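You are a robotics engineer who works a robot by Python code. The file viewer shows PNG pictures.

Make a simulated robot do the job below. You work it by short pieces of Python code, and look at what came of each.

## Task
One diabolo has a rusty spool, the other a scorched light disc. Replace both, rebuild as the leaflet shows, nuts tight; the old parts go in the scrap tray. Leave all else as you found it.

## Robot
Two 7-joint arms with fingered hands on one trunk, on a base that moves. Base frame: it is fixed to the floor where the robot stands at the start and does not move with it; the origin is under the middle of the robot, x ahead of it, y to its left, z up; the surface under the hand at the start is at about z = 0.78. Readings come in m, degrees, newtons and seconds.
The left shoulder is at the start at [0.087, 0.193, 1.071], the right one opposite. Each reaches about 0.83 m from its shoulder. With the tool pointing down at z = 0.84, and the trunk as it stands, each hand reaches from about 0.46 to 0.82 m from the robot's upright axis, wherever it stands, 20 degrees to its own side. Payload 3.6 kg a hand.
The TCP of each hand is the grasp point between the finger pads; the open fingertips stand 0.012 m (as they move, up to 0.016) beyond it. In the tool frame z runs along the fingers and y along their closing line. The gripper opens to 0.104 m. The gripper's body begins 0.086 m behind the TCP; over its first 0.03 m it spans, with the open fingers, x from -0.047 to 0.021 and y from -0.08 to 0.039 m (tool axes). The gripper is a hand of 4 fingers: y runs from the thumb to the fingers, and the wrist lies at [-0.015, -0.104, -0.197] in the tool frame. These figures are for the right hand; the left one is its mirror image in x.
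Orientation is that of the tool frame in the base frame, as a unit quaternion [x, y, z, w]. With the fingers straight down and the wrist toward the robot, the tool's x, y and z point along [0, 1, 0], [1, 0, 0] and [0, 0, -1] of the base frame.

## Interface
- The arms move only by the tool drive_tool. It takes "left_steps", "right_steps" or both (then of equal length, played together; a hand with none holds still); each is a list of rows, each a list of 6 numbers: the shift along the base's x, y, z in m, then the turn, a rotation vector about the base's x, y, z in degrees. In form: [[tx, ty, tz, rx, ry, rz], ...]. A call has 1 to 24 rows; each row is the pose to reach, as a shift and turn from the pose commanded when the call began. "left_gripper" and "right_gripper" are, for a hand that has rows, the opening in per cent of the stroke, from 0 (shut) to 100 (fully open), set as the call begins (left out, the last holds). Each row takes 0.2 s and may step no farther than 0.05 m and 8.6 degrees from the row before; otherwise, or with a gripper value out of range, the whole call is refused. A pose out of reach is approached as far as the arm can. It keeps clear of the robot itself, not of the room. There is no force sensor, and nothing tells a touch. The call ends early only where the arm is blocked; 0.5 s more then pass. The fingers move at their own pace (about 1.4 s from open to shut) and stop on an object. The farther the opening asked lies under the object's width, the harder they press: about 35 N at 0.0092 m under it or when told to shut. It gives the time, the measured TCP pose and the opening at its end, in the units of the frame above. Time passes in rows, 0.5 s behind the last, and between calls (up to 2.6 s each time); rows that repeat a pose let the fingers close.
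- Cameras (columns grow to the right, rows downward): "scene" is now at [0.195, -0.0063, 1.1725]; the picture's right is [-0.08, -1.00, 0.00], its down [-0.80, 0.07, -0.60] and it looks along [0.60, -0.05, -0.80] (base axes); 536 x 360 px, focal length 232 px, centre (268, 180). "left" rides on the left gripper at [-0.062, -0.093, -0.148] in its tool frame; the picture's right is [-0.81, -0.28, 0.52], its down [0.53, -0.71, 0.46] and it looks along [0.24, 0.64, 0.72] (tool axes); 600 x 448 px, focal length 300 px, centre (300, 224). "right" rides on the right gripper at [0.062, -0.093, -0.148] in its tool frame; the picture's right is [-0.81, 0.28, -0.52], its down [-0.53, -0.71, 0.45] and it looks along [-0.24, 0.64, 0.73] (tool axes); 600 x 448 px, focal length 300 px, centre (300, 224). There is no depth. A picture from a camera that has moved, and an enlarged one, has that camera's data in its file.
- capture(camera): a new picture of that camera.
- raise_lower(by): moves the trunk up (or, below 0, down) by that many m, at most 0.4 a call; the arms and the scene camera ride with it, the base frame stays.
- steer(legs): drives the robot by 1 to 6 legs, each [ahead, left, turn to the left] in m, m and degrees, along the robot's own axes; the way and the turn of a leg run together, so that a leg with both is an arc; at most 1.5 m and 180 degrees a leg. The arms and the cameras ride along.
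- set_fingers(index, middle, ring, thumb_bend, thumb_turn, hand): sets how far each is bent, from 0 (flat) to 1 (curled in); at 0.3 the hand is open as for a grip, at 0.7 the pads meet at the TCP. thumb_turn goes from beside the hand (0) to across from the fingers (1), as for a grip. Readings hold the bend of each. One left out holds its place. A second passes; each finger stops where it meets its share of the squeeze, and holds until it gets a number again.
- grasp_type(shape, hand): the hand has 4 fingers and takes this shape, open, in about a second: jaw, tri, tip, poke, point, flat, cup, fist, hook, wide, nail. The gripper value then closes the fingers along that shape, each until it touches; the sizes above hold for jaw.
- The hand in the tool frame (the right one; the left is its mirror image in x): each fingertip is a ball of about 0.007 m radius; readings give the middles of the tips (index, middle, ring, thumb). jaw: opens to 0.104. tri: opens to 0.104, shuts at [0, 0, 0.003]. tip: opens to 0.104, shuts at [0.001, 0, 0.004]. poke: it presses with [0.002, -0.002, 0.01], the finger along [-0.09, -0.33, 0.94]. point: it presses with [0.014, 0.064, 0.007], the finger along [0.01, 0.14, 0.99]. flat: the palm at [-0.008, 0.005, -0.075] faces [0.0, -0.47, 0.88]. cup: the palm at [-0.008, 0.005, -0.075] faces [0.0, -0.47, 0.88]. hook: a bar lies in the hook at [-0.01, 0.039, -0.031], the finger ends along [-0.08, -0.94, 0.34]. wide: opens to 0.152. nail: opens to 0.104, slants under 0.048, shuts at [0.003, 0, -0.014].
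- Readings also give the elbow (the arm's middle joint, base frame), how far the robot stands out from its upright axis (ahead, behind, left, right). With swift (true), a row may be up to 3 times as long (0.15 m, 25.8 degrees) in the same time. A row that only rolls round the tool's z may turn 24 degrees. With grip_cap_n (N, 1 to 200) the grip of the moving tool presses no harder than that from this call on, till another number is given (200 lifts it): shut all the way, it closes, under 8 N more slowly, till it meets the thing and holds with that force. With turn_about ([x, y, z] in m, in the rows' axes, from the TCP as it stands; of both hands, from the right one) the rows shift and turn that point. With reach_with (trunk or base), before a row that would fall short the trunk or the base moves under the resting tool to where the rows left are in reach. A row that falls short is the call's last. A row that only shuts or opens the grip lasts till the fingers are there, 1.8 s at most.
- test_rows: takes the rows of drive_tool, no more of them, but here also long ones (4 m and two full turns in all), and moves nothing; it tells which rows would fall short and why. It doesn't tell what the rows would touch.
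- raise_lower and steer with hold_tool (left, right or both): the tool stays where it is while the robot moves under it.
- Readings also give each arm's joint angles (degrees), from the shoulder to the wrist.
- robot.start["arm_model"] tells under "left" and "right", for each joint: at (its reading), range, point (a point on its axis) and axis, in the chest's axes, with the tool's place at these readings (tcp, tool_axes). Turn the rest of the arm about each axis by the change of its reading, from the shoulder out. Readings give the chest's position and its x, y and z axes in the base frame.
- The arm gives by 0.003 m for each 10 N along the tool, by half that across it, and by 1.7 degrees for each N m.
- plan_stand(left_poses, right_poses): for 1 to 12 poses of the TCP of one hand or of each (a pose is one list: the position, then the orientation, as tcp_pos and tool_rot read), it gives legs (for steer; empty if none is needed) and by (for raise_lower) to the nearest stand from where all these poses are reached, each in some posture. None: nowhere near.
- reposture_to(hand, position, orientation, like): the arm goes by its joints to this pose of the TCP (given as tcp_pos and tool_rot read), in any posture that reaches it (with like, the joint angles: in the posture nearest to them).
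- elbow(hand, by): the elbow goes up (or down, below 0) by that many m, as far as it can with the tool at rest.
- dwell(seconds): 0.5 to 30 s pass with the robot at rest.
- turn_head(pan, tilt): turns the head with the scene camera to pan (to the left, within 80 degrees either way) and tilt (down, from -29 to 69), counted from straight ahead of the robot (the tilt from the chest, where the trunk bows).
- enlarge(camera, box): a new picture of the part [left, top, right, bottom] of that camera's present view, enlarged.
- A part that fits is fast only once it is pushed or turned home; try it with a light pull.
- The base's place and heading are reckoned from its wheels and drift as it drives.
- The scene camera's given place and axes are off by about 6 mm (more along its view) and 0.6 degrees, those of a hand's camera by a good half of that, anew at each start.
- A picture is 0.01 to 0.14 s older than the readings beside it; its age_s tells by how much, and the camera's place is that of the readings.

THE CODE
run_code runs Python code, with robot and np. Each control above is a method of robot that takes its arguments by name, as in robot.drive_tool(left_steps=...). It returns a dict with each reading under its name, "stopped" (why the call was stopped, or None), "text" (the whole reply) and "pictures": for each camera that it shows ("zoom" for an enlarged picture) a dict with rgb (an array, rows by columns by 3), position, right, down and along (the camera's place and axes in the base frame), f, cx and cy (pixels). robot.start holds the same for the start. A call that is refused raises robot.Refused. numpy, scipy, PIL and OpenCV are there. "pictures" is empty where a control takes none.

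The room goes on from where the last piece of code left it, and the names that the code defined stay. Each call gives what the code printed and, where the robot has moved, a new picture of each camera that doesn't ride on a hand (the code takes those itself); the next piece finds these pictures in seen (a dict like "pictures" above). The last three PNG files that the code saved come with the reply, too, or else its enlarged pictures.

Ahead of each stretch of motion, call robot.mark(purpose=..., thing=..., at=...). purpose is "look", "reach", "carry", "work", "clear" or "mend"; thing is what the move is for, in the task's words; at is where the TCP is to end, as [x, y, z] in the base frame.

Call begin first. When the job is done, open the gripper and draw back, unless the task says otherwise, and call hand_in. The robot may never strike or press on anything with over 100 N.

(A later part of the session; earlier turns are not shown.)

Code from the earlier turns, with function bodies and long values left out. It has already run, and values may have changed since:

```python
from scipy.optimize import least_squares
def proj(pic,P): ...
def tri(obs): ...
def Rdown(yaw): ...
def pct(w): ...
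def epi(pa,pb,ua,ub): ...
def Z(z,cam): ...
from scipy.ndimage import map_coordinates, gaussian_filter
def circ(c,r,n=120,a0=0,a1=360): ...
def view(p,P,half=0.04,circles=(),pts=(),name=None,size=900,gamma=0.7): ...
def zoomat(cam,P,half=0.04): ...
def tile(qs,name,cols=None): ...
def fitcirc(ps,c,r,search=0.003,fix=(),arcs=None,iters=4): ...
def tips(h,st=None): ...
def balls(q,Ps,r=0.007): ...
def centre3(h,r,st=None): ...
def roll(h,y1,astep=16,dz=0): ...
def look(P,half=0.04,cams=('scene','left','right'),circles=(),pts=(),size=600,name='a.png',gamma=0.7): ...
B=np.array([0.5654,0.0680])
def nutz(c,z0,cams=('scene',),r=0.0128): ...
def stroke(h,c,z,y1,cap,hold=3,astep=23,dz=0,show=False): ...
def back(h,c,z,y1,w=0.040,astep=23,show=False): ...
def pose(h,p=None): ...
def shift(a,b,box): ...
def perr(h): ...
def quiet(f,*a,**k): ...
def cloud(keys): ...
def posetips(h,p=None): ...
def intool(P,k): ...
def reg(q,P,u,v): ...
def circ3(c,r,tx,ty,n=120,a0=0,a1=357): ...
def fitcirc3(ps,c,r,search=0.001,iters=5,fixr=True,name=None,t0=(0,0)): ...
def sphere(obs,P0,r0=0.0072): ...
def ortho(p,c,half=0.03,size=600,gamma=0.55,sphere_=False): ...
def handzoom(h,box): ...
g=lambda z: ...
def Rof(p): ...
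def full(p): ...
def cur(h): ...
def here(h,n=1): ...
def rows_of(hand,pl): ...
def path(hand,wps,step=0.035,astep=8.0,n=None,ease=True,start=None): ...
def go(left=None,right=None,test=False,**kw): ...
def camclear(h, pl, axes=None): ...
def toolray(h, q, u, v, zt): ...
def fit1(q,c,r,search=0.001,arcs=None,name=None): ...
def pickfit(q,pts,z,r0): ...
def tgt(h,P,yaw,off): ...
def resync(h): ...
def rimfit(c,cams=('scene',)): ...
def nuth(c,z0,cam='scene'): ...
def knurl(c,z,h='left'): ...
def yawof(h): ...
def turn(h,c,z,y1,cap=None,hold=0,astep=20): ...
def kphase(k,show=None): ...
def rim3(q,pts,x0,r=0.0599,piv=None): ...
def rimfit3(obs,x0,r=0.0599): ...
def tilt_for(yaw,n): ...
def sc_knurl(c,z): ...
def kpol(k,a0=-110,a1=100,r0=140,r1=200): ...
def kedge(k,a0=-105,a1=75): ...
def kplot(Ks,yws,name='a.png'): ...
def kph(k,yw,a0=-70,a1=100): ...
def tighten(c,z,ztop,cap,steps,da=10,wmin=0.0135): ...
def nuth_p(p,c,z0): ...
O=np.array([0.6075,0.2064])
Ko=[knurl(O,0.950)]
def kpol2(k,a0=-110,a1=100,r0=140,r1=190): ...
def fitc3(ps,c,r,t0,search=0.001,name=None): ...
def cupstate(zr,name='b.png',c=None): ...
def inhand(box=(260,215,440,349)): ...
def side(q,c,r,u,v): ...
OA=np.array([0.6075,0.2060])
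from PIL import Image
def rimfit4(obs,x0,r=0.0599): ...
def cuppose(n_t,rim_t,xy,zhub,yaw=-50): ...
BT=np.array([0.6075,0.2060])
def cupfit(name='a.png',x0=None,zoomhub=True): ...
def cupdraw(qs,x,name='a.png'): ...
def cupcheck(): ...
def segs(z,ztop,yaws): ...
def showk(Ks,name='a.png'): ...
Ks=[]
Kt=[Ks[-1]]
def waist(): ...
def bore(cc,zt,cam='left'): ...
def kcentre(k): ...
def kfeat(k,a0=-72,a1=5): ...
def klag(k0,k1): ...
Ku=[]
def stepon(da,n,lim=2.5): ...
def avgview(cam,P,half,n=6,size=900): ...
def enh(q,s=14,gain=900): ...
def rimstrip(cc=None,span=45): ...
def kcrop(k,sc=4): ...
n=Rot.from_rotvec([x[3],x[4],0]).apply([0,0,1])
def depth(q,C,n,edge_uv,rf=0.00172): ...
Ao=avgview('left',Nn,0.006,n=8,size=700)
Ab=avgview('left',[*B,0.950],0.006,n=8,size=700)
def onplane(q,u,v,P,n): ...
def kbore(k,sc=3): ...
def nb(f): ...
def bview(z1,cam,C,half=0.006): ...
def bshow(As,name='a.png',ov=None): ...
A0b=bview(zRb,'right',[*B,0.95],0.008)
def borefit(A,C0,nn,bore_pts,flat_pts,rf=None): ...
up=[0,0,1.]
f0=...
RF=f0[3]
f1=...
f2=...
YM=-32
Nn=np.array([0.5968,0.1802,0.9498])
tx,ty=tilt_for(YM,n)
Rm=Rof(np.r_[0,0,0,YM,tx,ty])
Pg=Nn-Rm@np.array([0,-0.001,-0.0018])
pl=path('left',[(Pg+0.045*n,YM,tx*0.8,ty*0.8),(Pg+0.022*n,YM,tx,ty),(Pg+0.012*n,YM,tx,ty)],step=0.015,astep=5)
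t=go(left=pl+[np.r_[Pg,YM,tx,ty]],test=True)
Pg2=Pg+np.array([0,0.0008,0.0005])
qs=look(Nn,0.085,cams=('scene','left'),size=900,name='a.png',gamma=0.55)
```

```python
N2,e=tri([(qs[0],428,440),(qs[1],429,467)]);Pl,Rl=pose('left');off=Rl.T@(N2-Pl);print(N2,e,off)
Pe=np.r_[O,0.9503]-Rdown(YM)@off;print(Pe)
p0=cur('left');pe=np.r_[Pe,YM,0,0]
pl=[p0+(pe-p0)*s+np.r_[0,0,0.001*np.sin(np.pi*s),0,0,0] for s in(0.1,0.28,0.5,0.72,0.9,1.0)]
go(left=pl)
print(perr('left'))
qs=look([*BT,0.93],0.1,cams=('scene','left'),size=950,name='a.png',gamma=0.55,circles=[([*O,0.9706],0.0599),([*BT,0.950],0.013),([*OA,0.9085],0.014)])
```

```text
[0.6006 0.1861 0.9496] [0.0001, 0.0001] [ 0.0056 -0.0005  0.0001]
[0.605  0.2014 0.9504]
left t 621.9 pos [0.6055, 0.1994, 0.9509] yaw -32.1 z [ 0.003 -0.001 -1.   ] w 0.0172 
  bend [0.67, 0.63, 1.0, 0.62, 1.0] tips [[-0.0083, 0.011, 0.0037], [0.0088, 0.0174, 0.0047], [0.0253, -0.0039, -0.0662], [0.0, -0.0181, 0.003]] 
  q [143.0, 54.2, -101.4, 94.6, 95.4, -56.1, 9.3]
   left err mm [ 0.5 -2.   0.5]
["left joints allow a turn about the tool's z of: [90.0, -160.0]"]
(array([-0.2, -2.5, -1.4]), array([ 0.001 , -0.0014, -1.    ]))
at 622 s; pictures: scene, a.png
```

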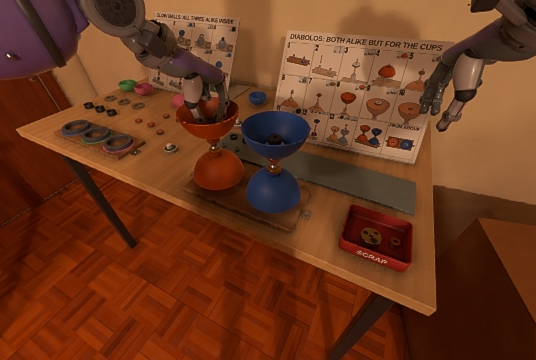

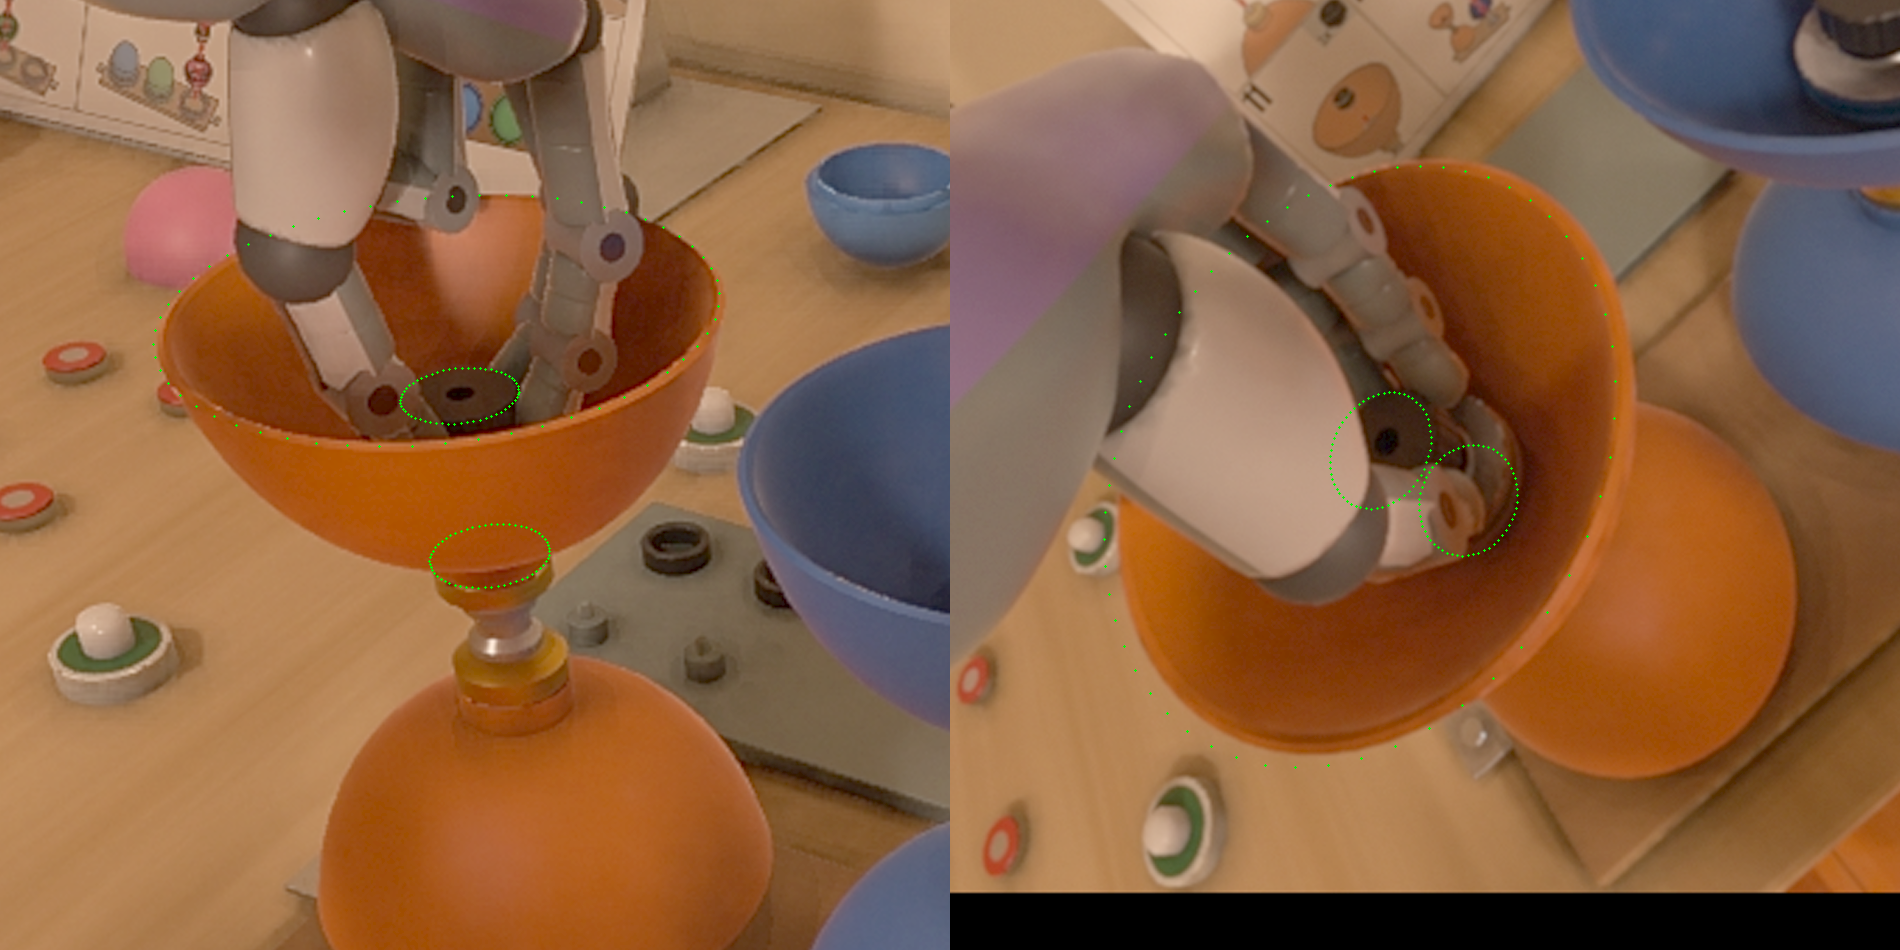

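```python
c=np.array([0.6073,0.2074]);z=0.9478
robot.mark(purpose='mend',thing='orange diabolo nut',at=[0.6073,0.2074,0.9478])
p=cur('left')
pl=[p,(p+np.r_[c,z,YM,0,0])/2,np.r_[c,z,YM,0,0]]
n_=8;w_=np.ones(n_);w_[0]=w_[-1]=.5;t_=np.cumsum(w_)/w_.sum()
pl+=[np.r_[c,z,YM+(126-YM)*s,0,0] for s in t_]
quiet(go,left=pl,lg=pct(0.040),show=False)
print(perr('left')[0],nuth(O,0.9505))
qs=look([*BT,0.95],0.075,cams=('scene','left'),size=900,name='c.png',gamma=0.5,circles=[([*O,0.9706],0.0599),([*BT,0.950],0.013)])
def borenow(cc=None,n=12):
    cc=BT if cc is None else cc
    k=knurl(cc,0.950);cu,cv_=kcentre(k);Pl,Rl=pose('left')
    C=np.r_[cc,0.950]+((cu-249.5)*(-Rl[:,0])+(249.5-cv_)*Rl[:,1])*np.array([1,1,0])*0.04/499
    A=avgview('left',C,0.0045,n=n,size=700);A['C']=C;A['f32']=gaussian_filter(A['f32'],(3,3,0));return A
def bshow2(As,name='a.png'):
    ims=[]
    for A in As:
        f=A['f32'];g=f.sum(2);lo=np.percentile(g,0.5)*0.8;hi=np.percentile(g[230:470,230:470],97)*1.5
        im=(np.clip((f*3-lo)/(hi-lo),0,1)**0.7*255).astype(np.uint8).copy();im[::50,::5]=(0,255,0);im[::5,::50]=(0,255,0);ims.append(im)
    Image.fromarray(np.hstack(ims)).save(name)
Bo=[borenow()];bshow2(Bo)
```

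```text
[ 1.3 -1.  -0.6] ('rim', array([0.6089, 0.2083]), 'nut', array([0.6086, 0.2081, 0.9498]), 2156)
at 626 s; pictures: scene, c.png, a.png
```

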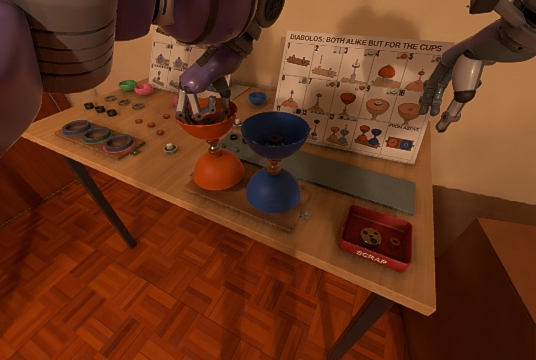

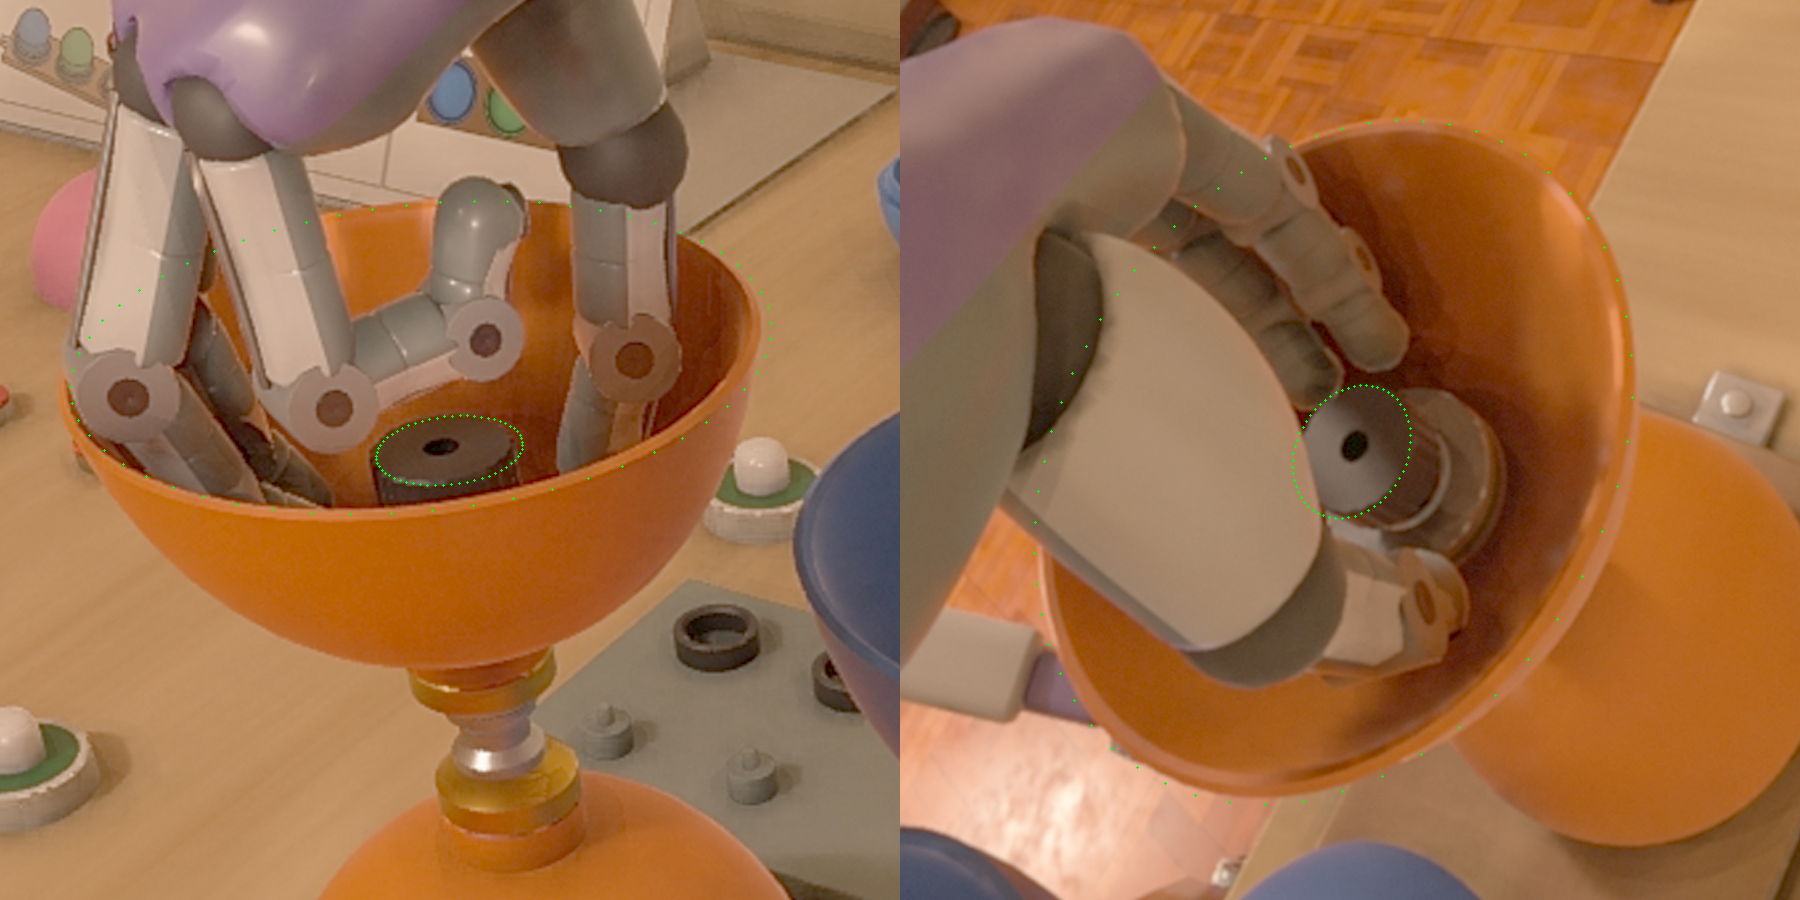

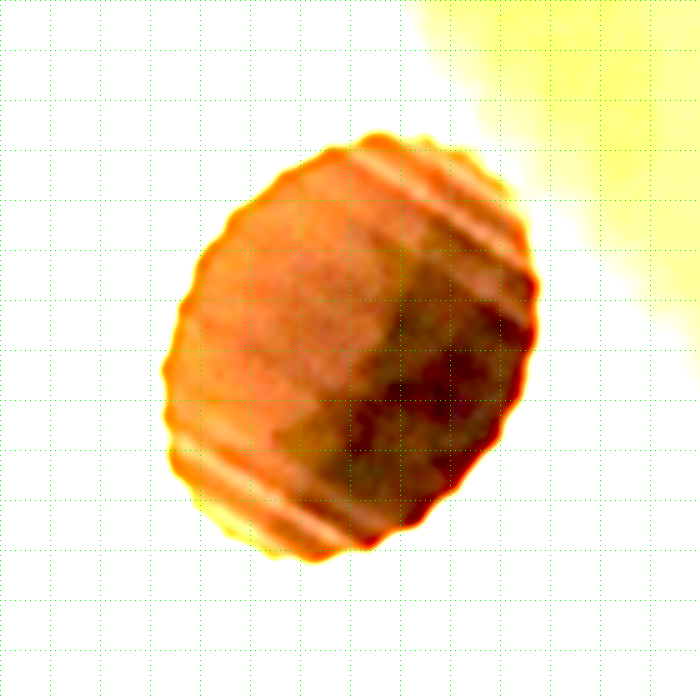

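```python
robot.mark(purpose='work',thing='orange diabolo nut',at=[0.6073,0.2074,0.9475])
Ku_old=Ku;Ku=[]
turn('left',c,z,126,cap=20,hold=2);Ku.append(knurl(c,0.9503))
stepon(20,1,lim=12)
stepon(20,4,lim=4)
showk(Ku[-3:],'c.png');Bo.append(borenow());bshow2(Bo[-2:])
```

```text
627.3 yaw 126 125.9 [0.608, 0.2057, 0.9483] 0.0186 [-0.009, 0.0165, 0.0036] [0.0098, 0.0166, 0.0036] [-0.0005, -0.0157, 0.0034]
628.0 yaw 106.0 105.9 [0.6059, 0.2052, 0.9488] 0.019 [-0.0079, 0.0167, 0.0031] [0.009, 0.0152, 0.0044] [-0.0005, -0.0157, 0.0034]
    lag [(1.0, 0.91), (16.25, 0.58), (11.25, -0.33)] (np.int64(248), np.int64(223))
628.8 yaw 86.0 85.9 [0.6076, 0.2065, 0.949] 0.0187 [-0.0088, 0.0164, 0.004] [0.009, 0.0152, 0.0044] [0.0001, -0.0168, 0.0032]
    lag [(-0.75, 0.94), (14.75, 0.52)] (np.int64(254), np.int64(222))
629.6 yaw 66.0 65.8 [0.6084, 0.2066, 0.9492] 0.0172 [-0.0088, 0.0164, 0.004] [0.009, 0.0152, 0.0044] [0.0001, -0.0168, 0.0032]
    lag [(-1.0, 0.91), (14.5, 0.64)] (np.int64(284), np.int64(240))
630.3 yaw 46.0 45.8 [0.6083, 0.2066, 0.9493] 0.0172 [-0.0086, 0.0154, 0.0039] [0.009, 0.0152, 0.0044] [0.0001, -0.0168, 0.0032]
    lag [(0.25, 0.91), (15.5, 0.59), (10.0, -0.27)] (np.int64(262), np.int64(215))
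631.3 yaw 26.0 26.0 [0.6086, 0.2061, 0.9492] 0.0172 [-0.0086, 0.0154, 0.0039] [0.009, 0.0152, 0.0044] [0.0001, -0.0168, 0.0032]
    lag [(-0.25, 0.92), (15.25, 0.52), (10.25, -0.09)] (np.int64(257), np.int64(219))
at 631 s; pictures: scene, c.png, b.png, a.png
```

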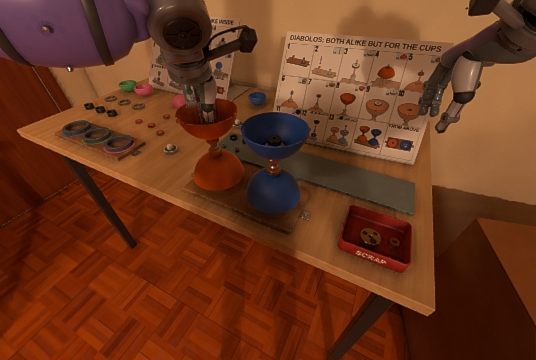

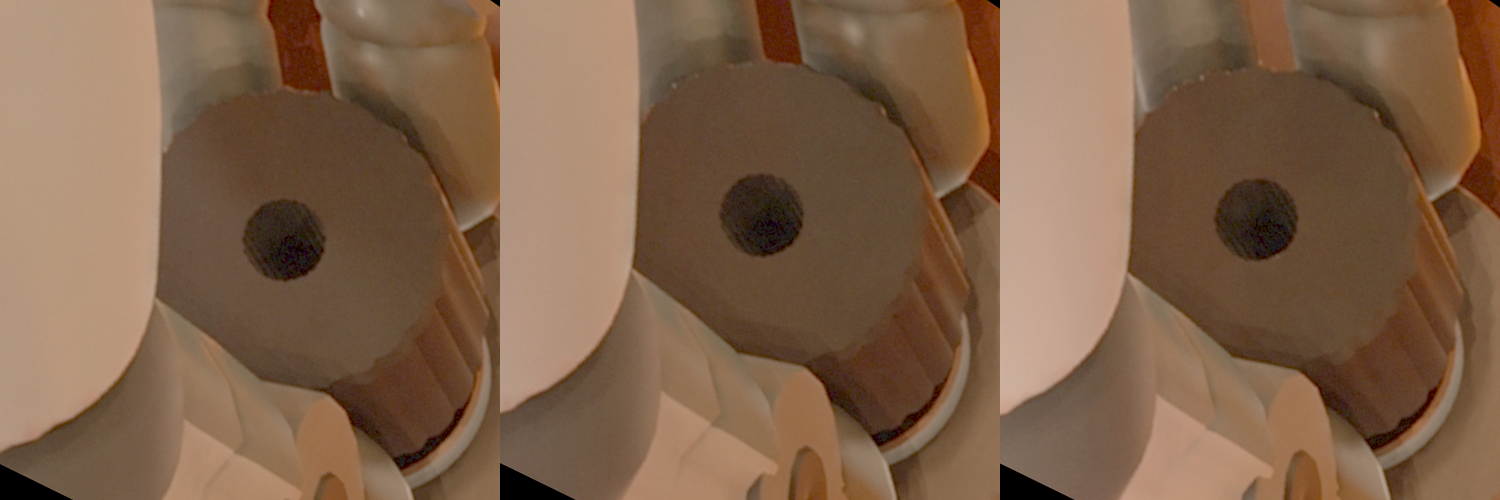

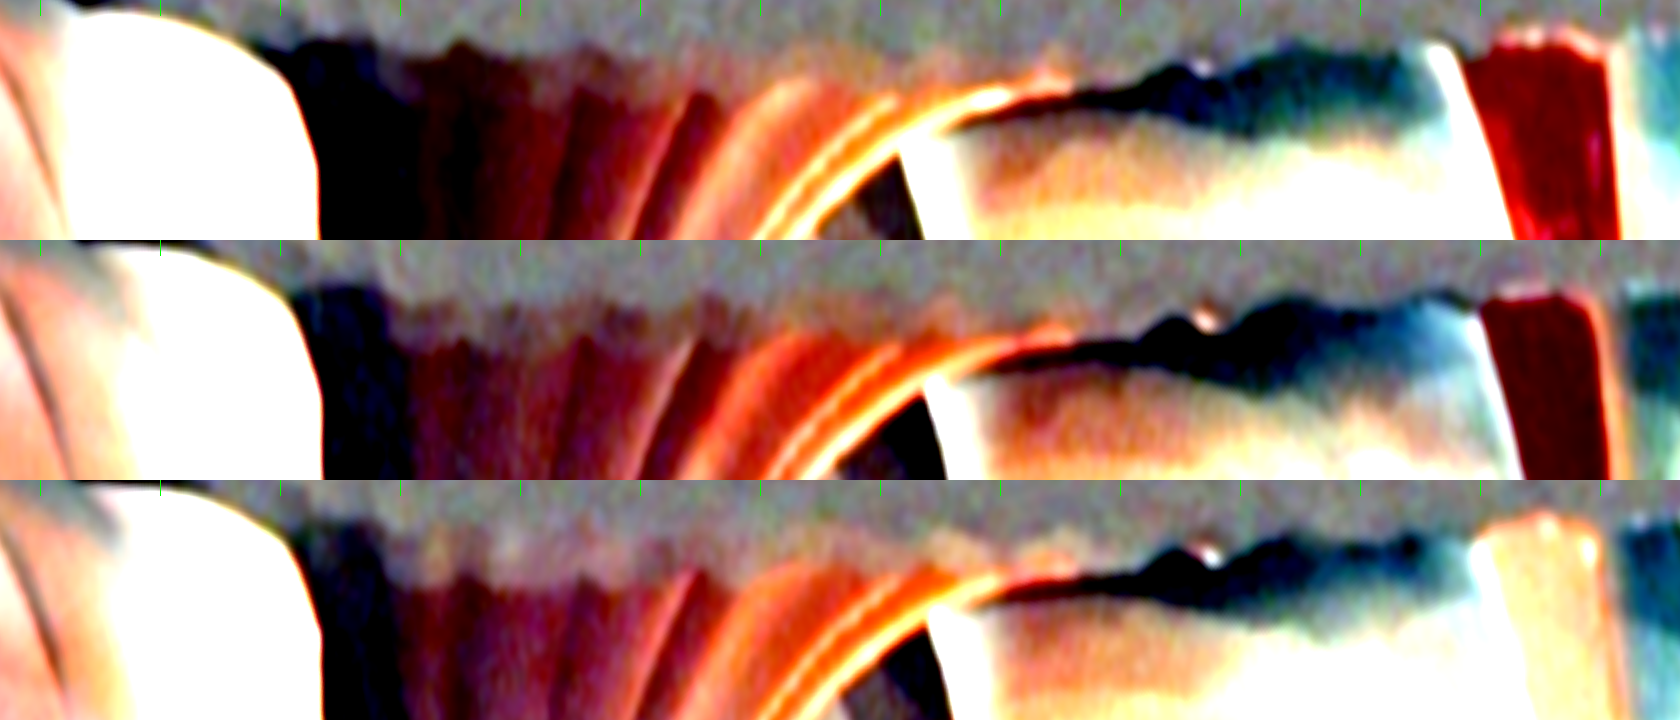

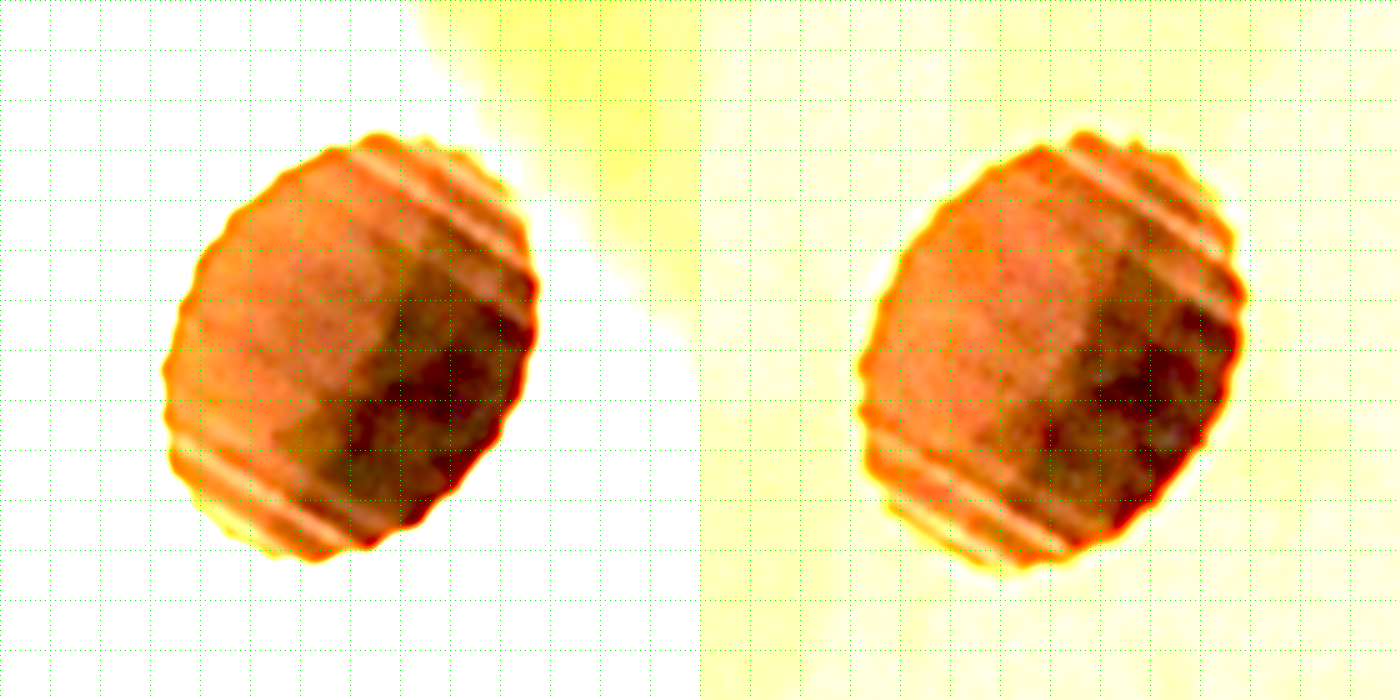

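```python
Image.fromarray(np.hstack([kcrop(k) for k in (Ks[2],Ku_old[5],Ku[-1])])).save('a.png')
```

```text
at 631 s; pictures: a.png
```

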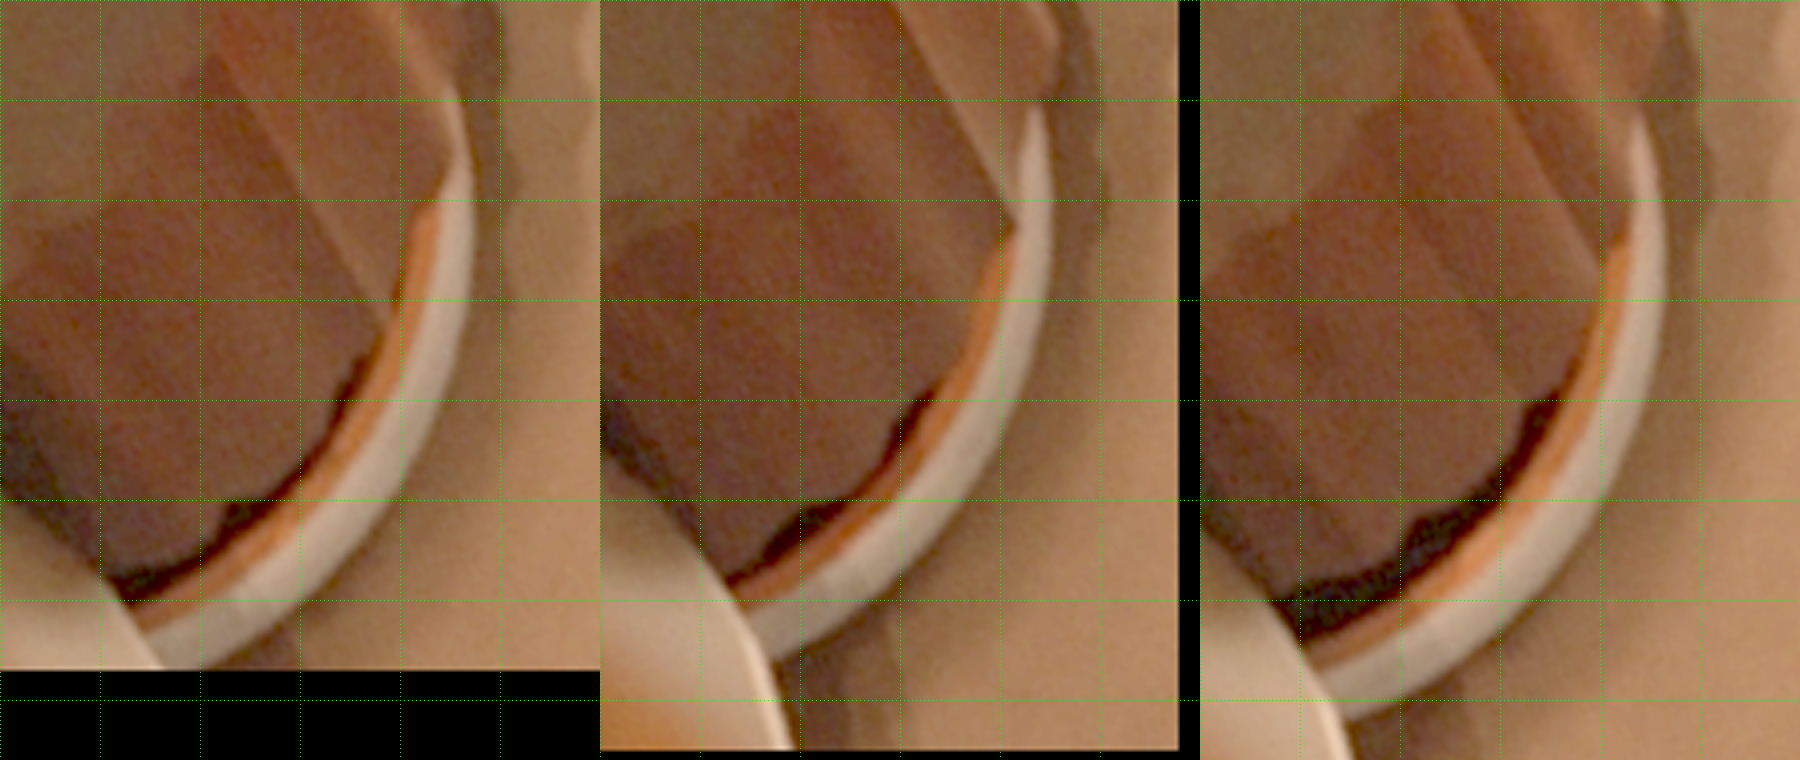

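```python
stepon(38,3,lim=4)
showk(Ku[-3:],'c.png');Bo.append(borenow());bshow2(Bo[-2:])
Image.fromarray(np.hstack([kcrop(k) for k in (Kt[2],Ku[-3],Kt[5])]+[kcrop(Ku[-2])])).save('b.png')
```

```text
632.3 yaw -12.0 -11.9 [0.6087, 0.2062, 0.9489] 0.0179 [-0.0083, 0.0166, 0.0028] [0.009, 0.0152, 0.0044] [0.0001, -0.0161, 0.0026]
    lag [(-0.25, 0.89), (15.5, 0.6), (9.25, -0.17)] (np.int64(276), np.int64(221))
633.2 yaw -50.0 -50.2 [0.6085, 0.206, 0.9487] 0.0179 [-0.0083, 0.016, 0.0025] [0.009, 0.0152, 0.0044] [0.0001, -0.0161, 0.0026]
    lag [(-1.25, 0.9), (14.0, 0.58), (7.75, -0.18)] (np.int64(259), np.int64(223))
634.1 yaw -88.0 -87.8 [0.6085, 0.2058, 0.9488] 0.0177 [-0.0083, 0.016, 0.0025] [0.009, 0.0151, 0.0041] [-0.0002, -0.0171, 0.0024]
    lag [(0.25, 0.77), (15.25, 0.56), (9.75, -0.16)] (np.int64(260), np.int64(225))
at 634 s; pictures: scene, c.png, a.png
```

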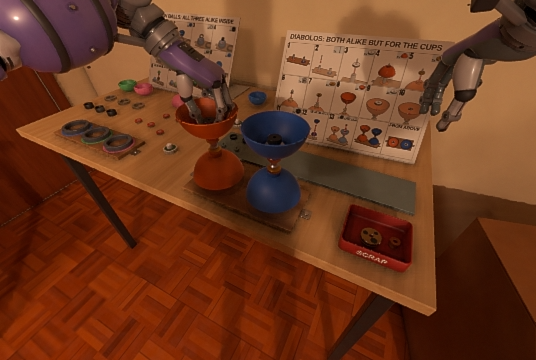

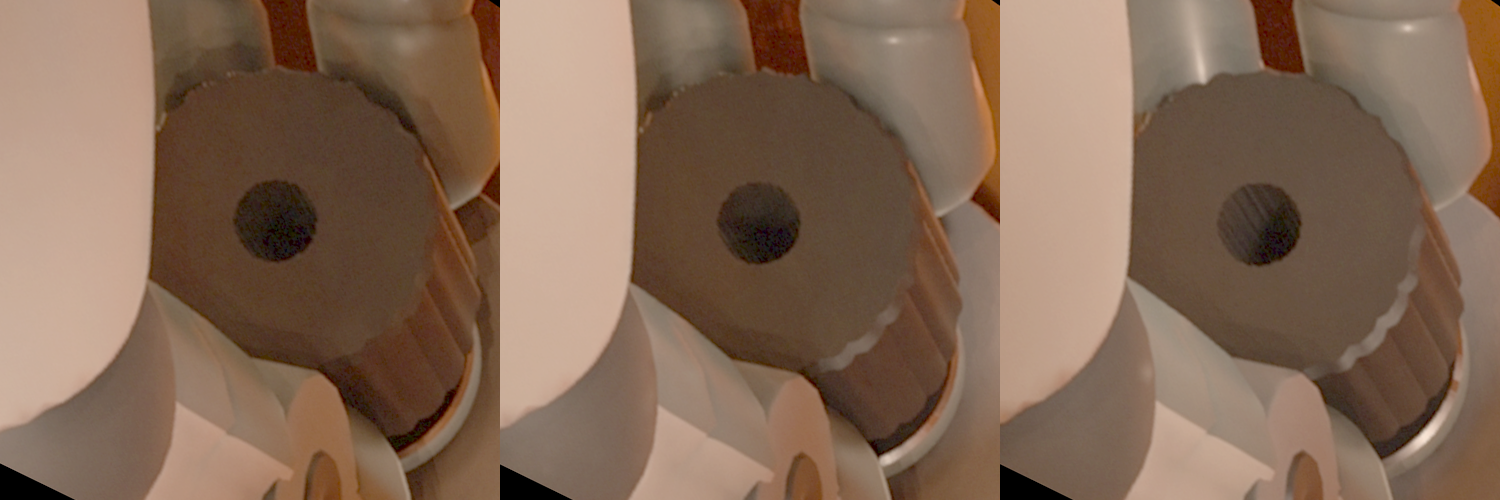

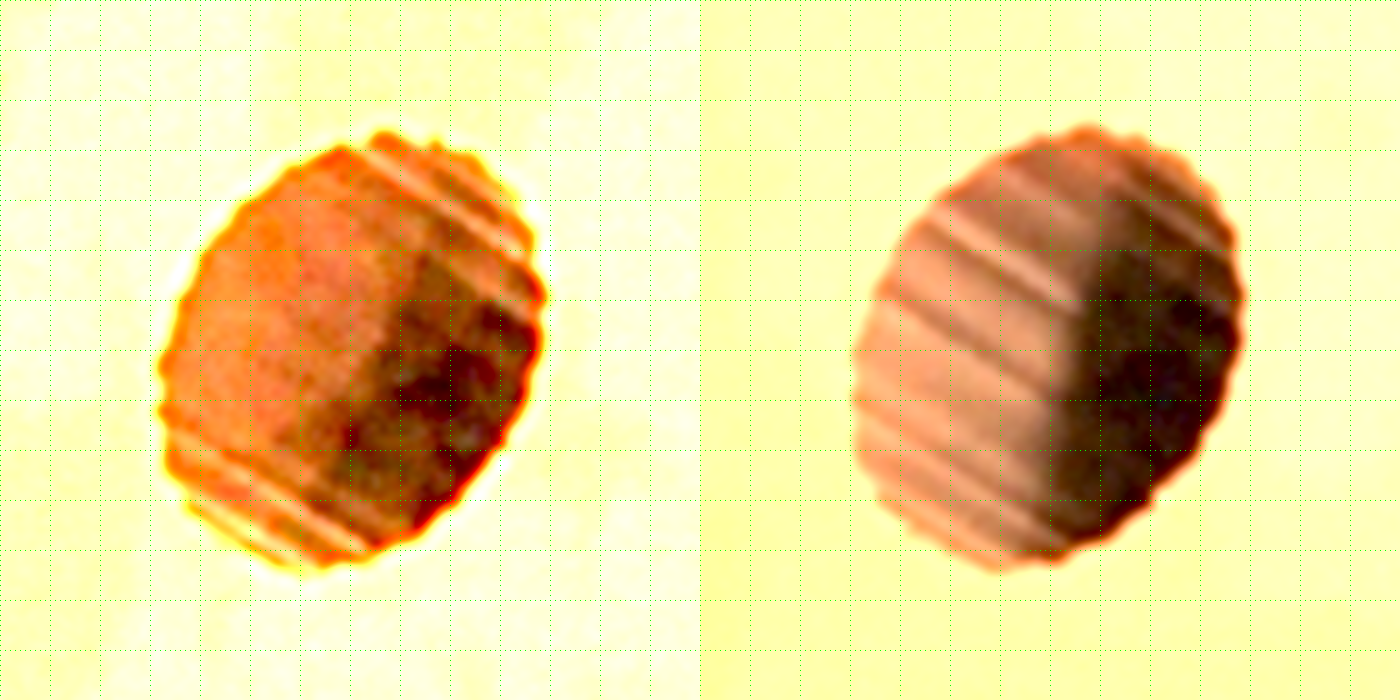

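```python
Image.fromarray(np.hstack([kcrop(k) for k in (Kt[2],Ku_old[7],Ku[-3])])).save('a.png')
Image.fromarray(np.hstack([kcrop(k) for k in (Kt[5],Ku[-2],Ko[1])])).save('b.png')
Image.fromarray(np.hstack([kcrop(k) for k in (Kt[6],Ku[-1],Ko[2])])).save('c.png')
```

```text
at 634 s; pictures: a.png, b.png, c.png
```

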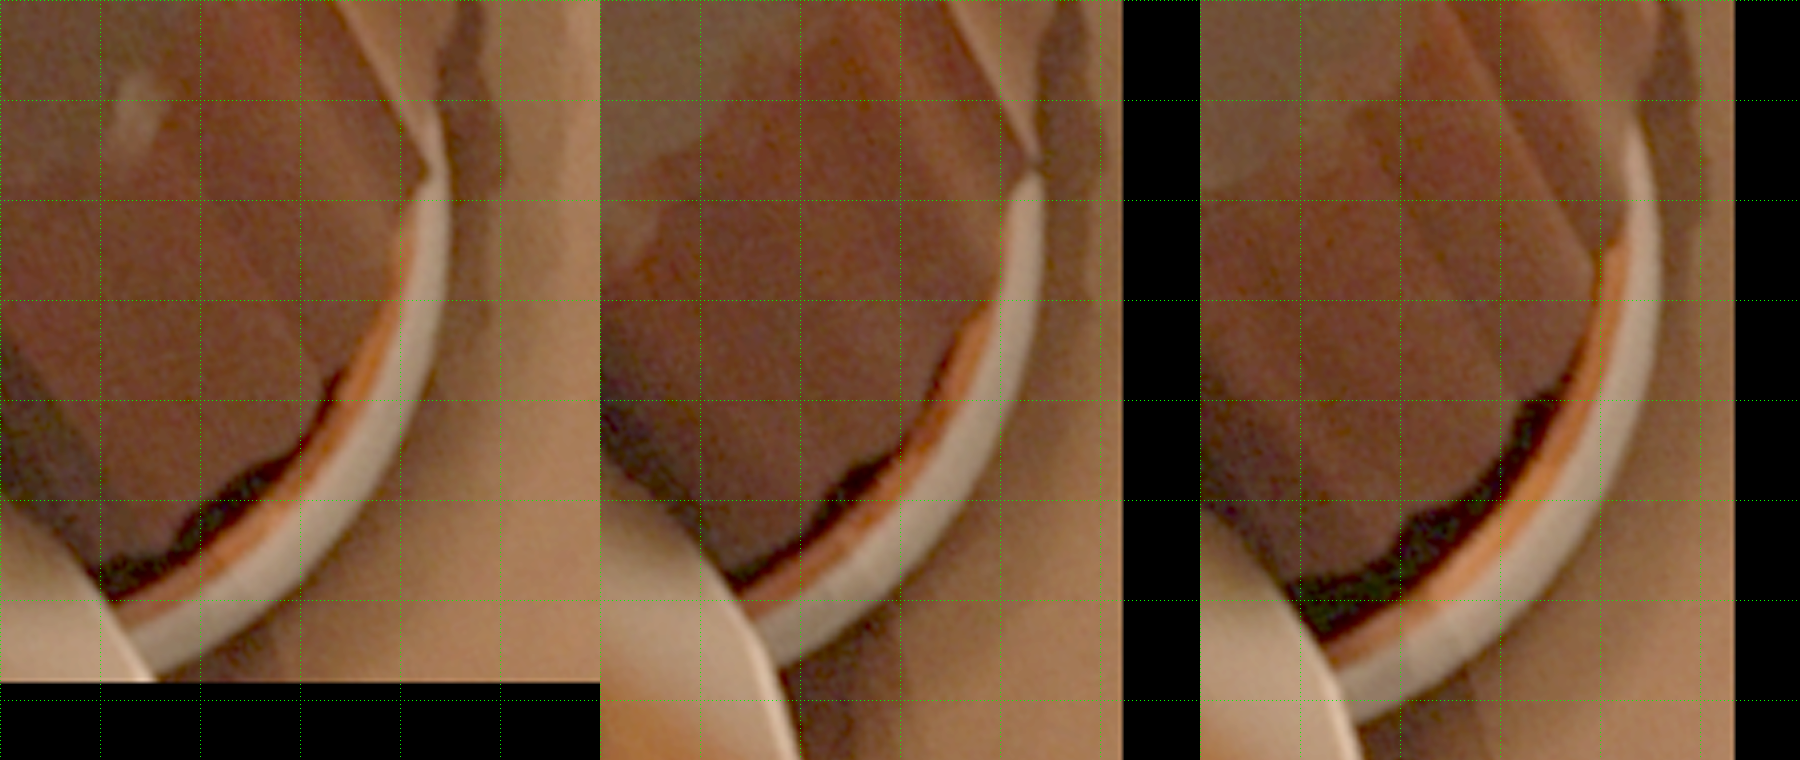

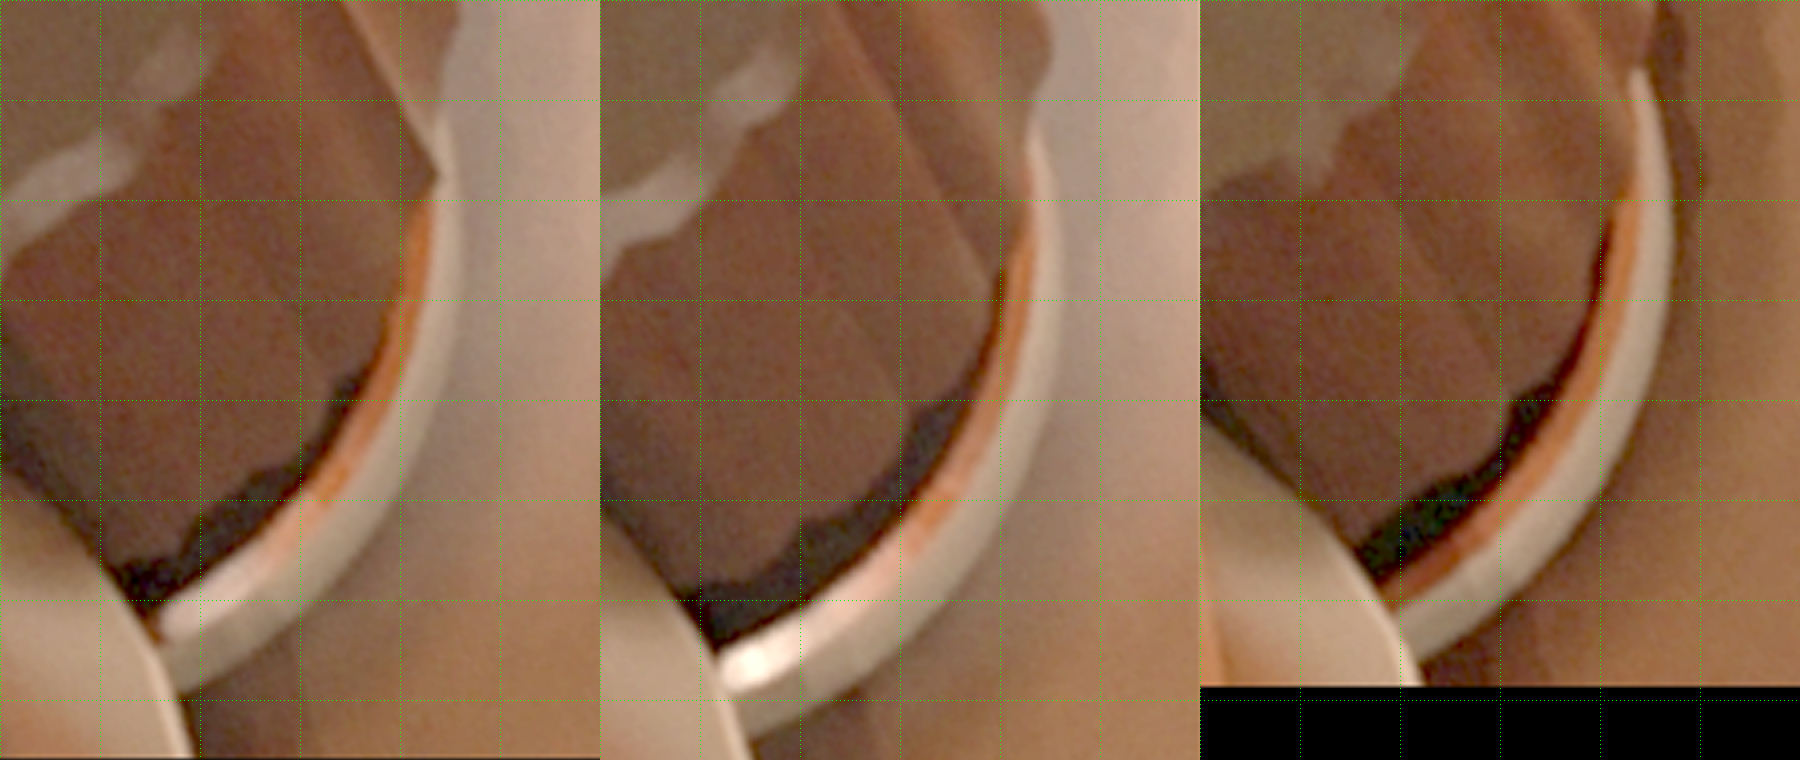

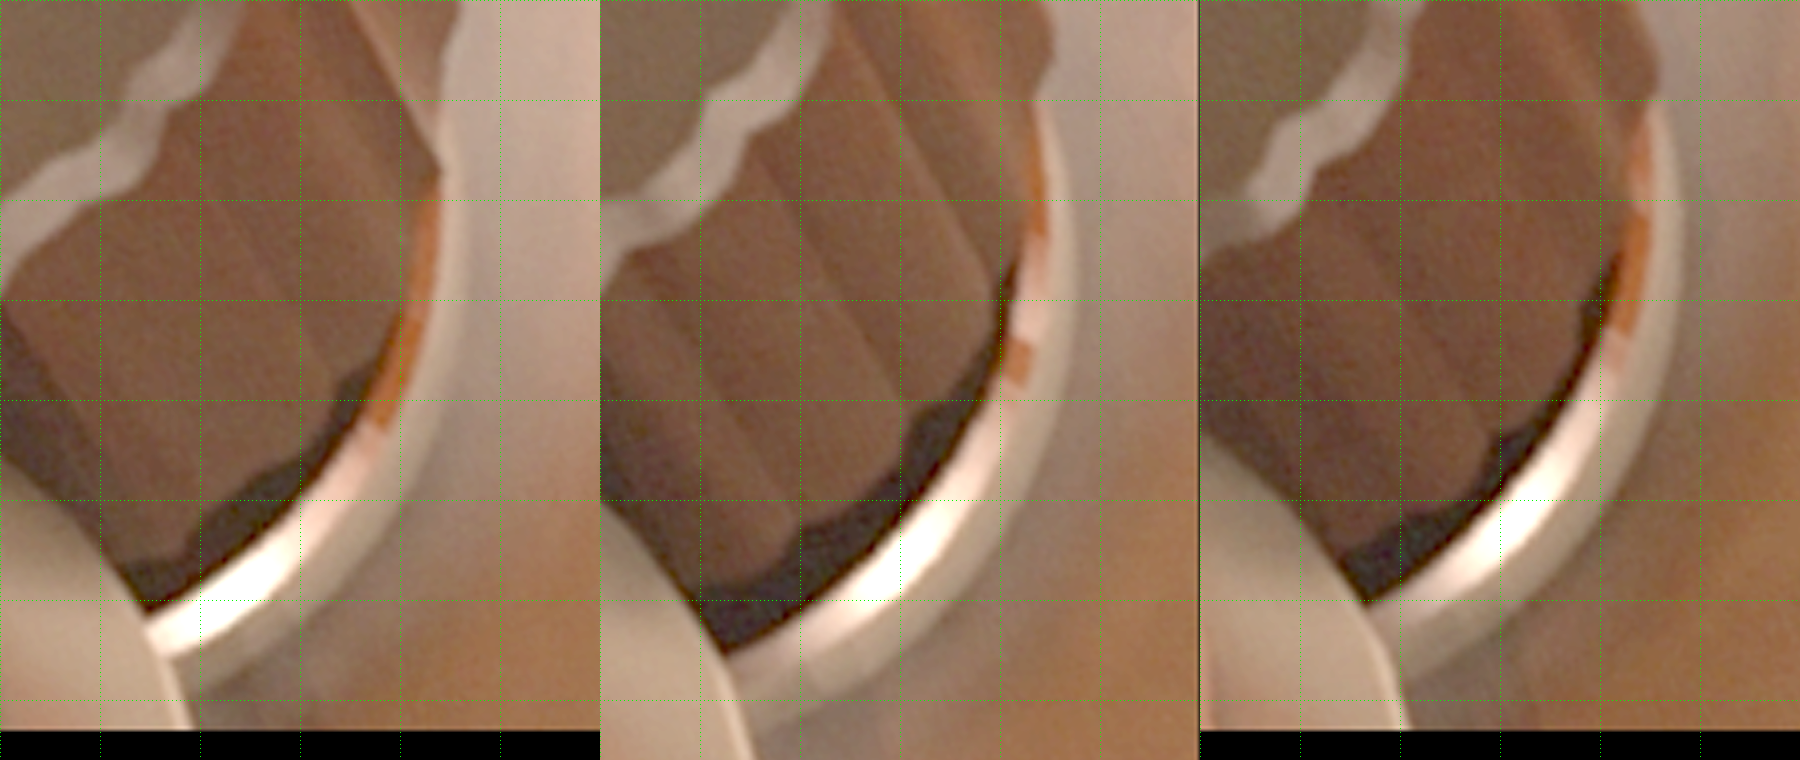

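```python
Kv=Ku;z=0.9473
quiet(back,'left',c,z,126)
print(perr('left')[0],nuth(O,0.9505))
Ku=[]
turn('left',c,z,126,cap=20,hold=2);Ku.append(knurl(c,0.950))
Image.fromarray(np.hstack([kcrop(k) for k in (Kv[0],Ku[0],Ku_old[0])])).save('a.png')
```

```text
[ 0.6 -0.6  2. ] ('rim', array([0.6095, 0.2088]), 'nut', array([0.6093, 0.2084, 0.9489]), 2211)
640.2 yaw 126 125.9 [0.6074, 0.2067, 0.9492] 0.0162 [-0.0095, 0.0144, 0.0046] [0.0089, 0.0148, 0.0028] [0.0002, -0.0167, 0.0032]
at 640 s; pictures: scene, a.png
```

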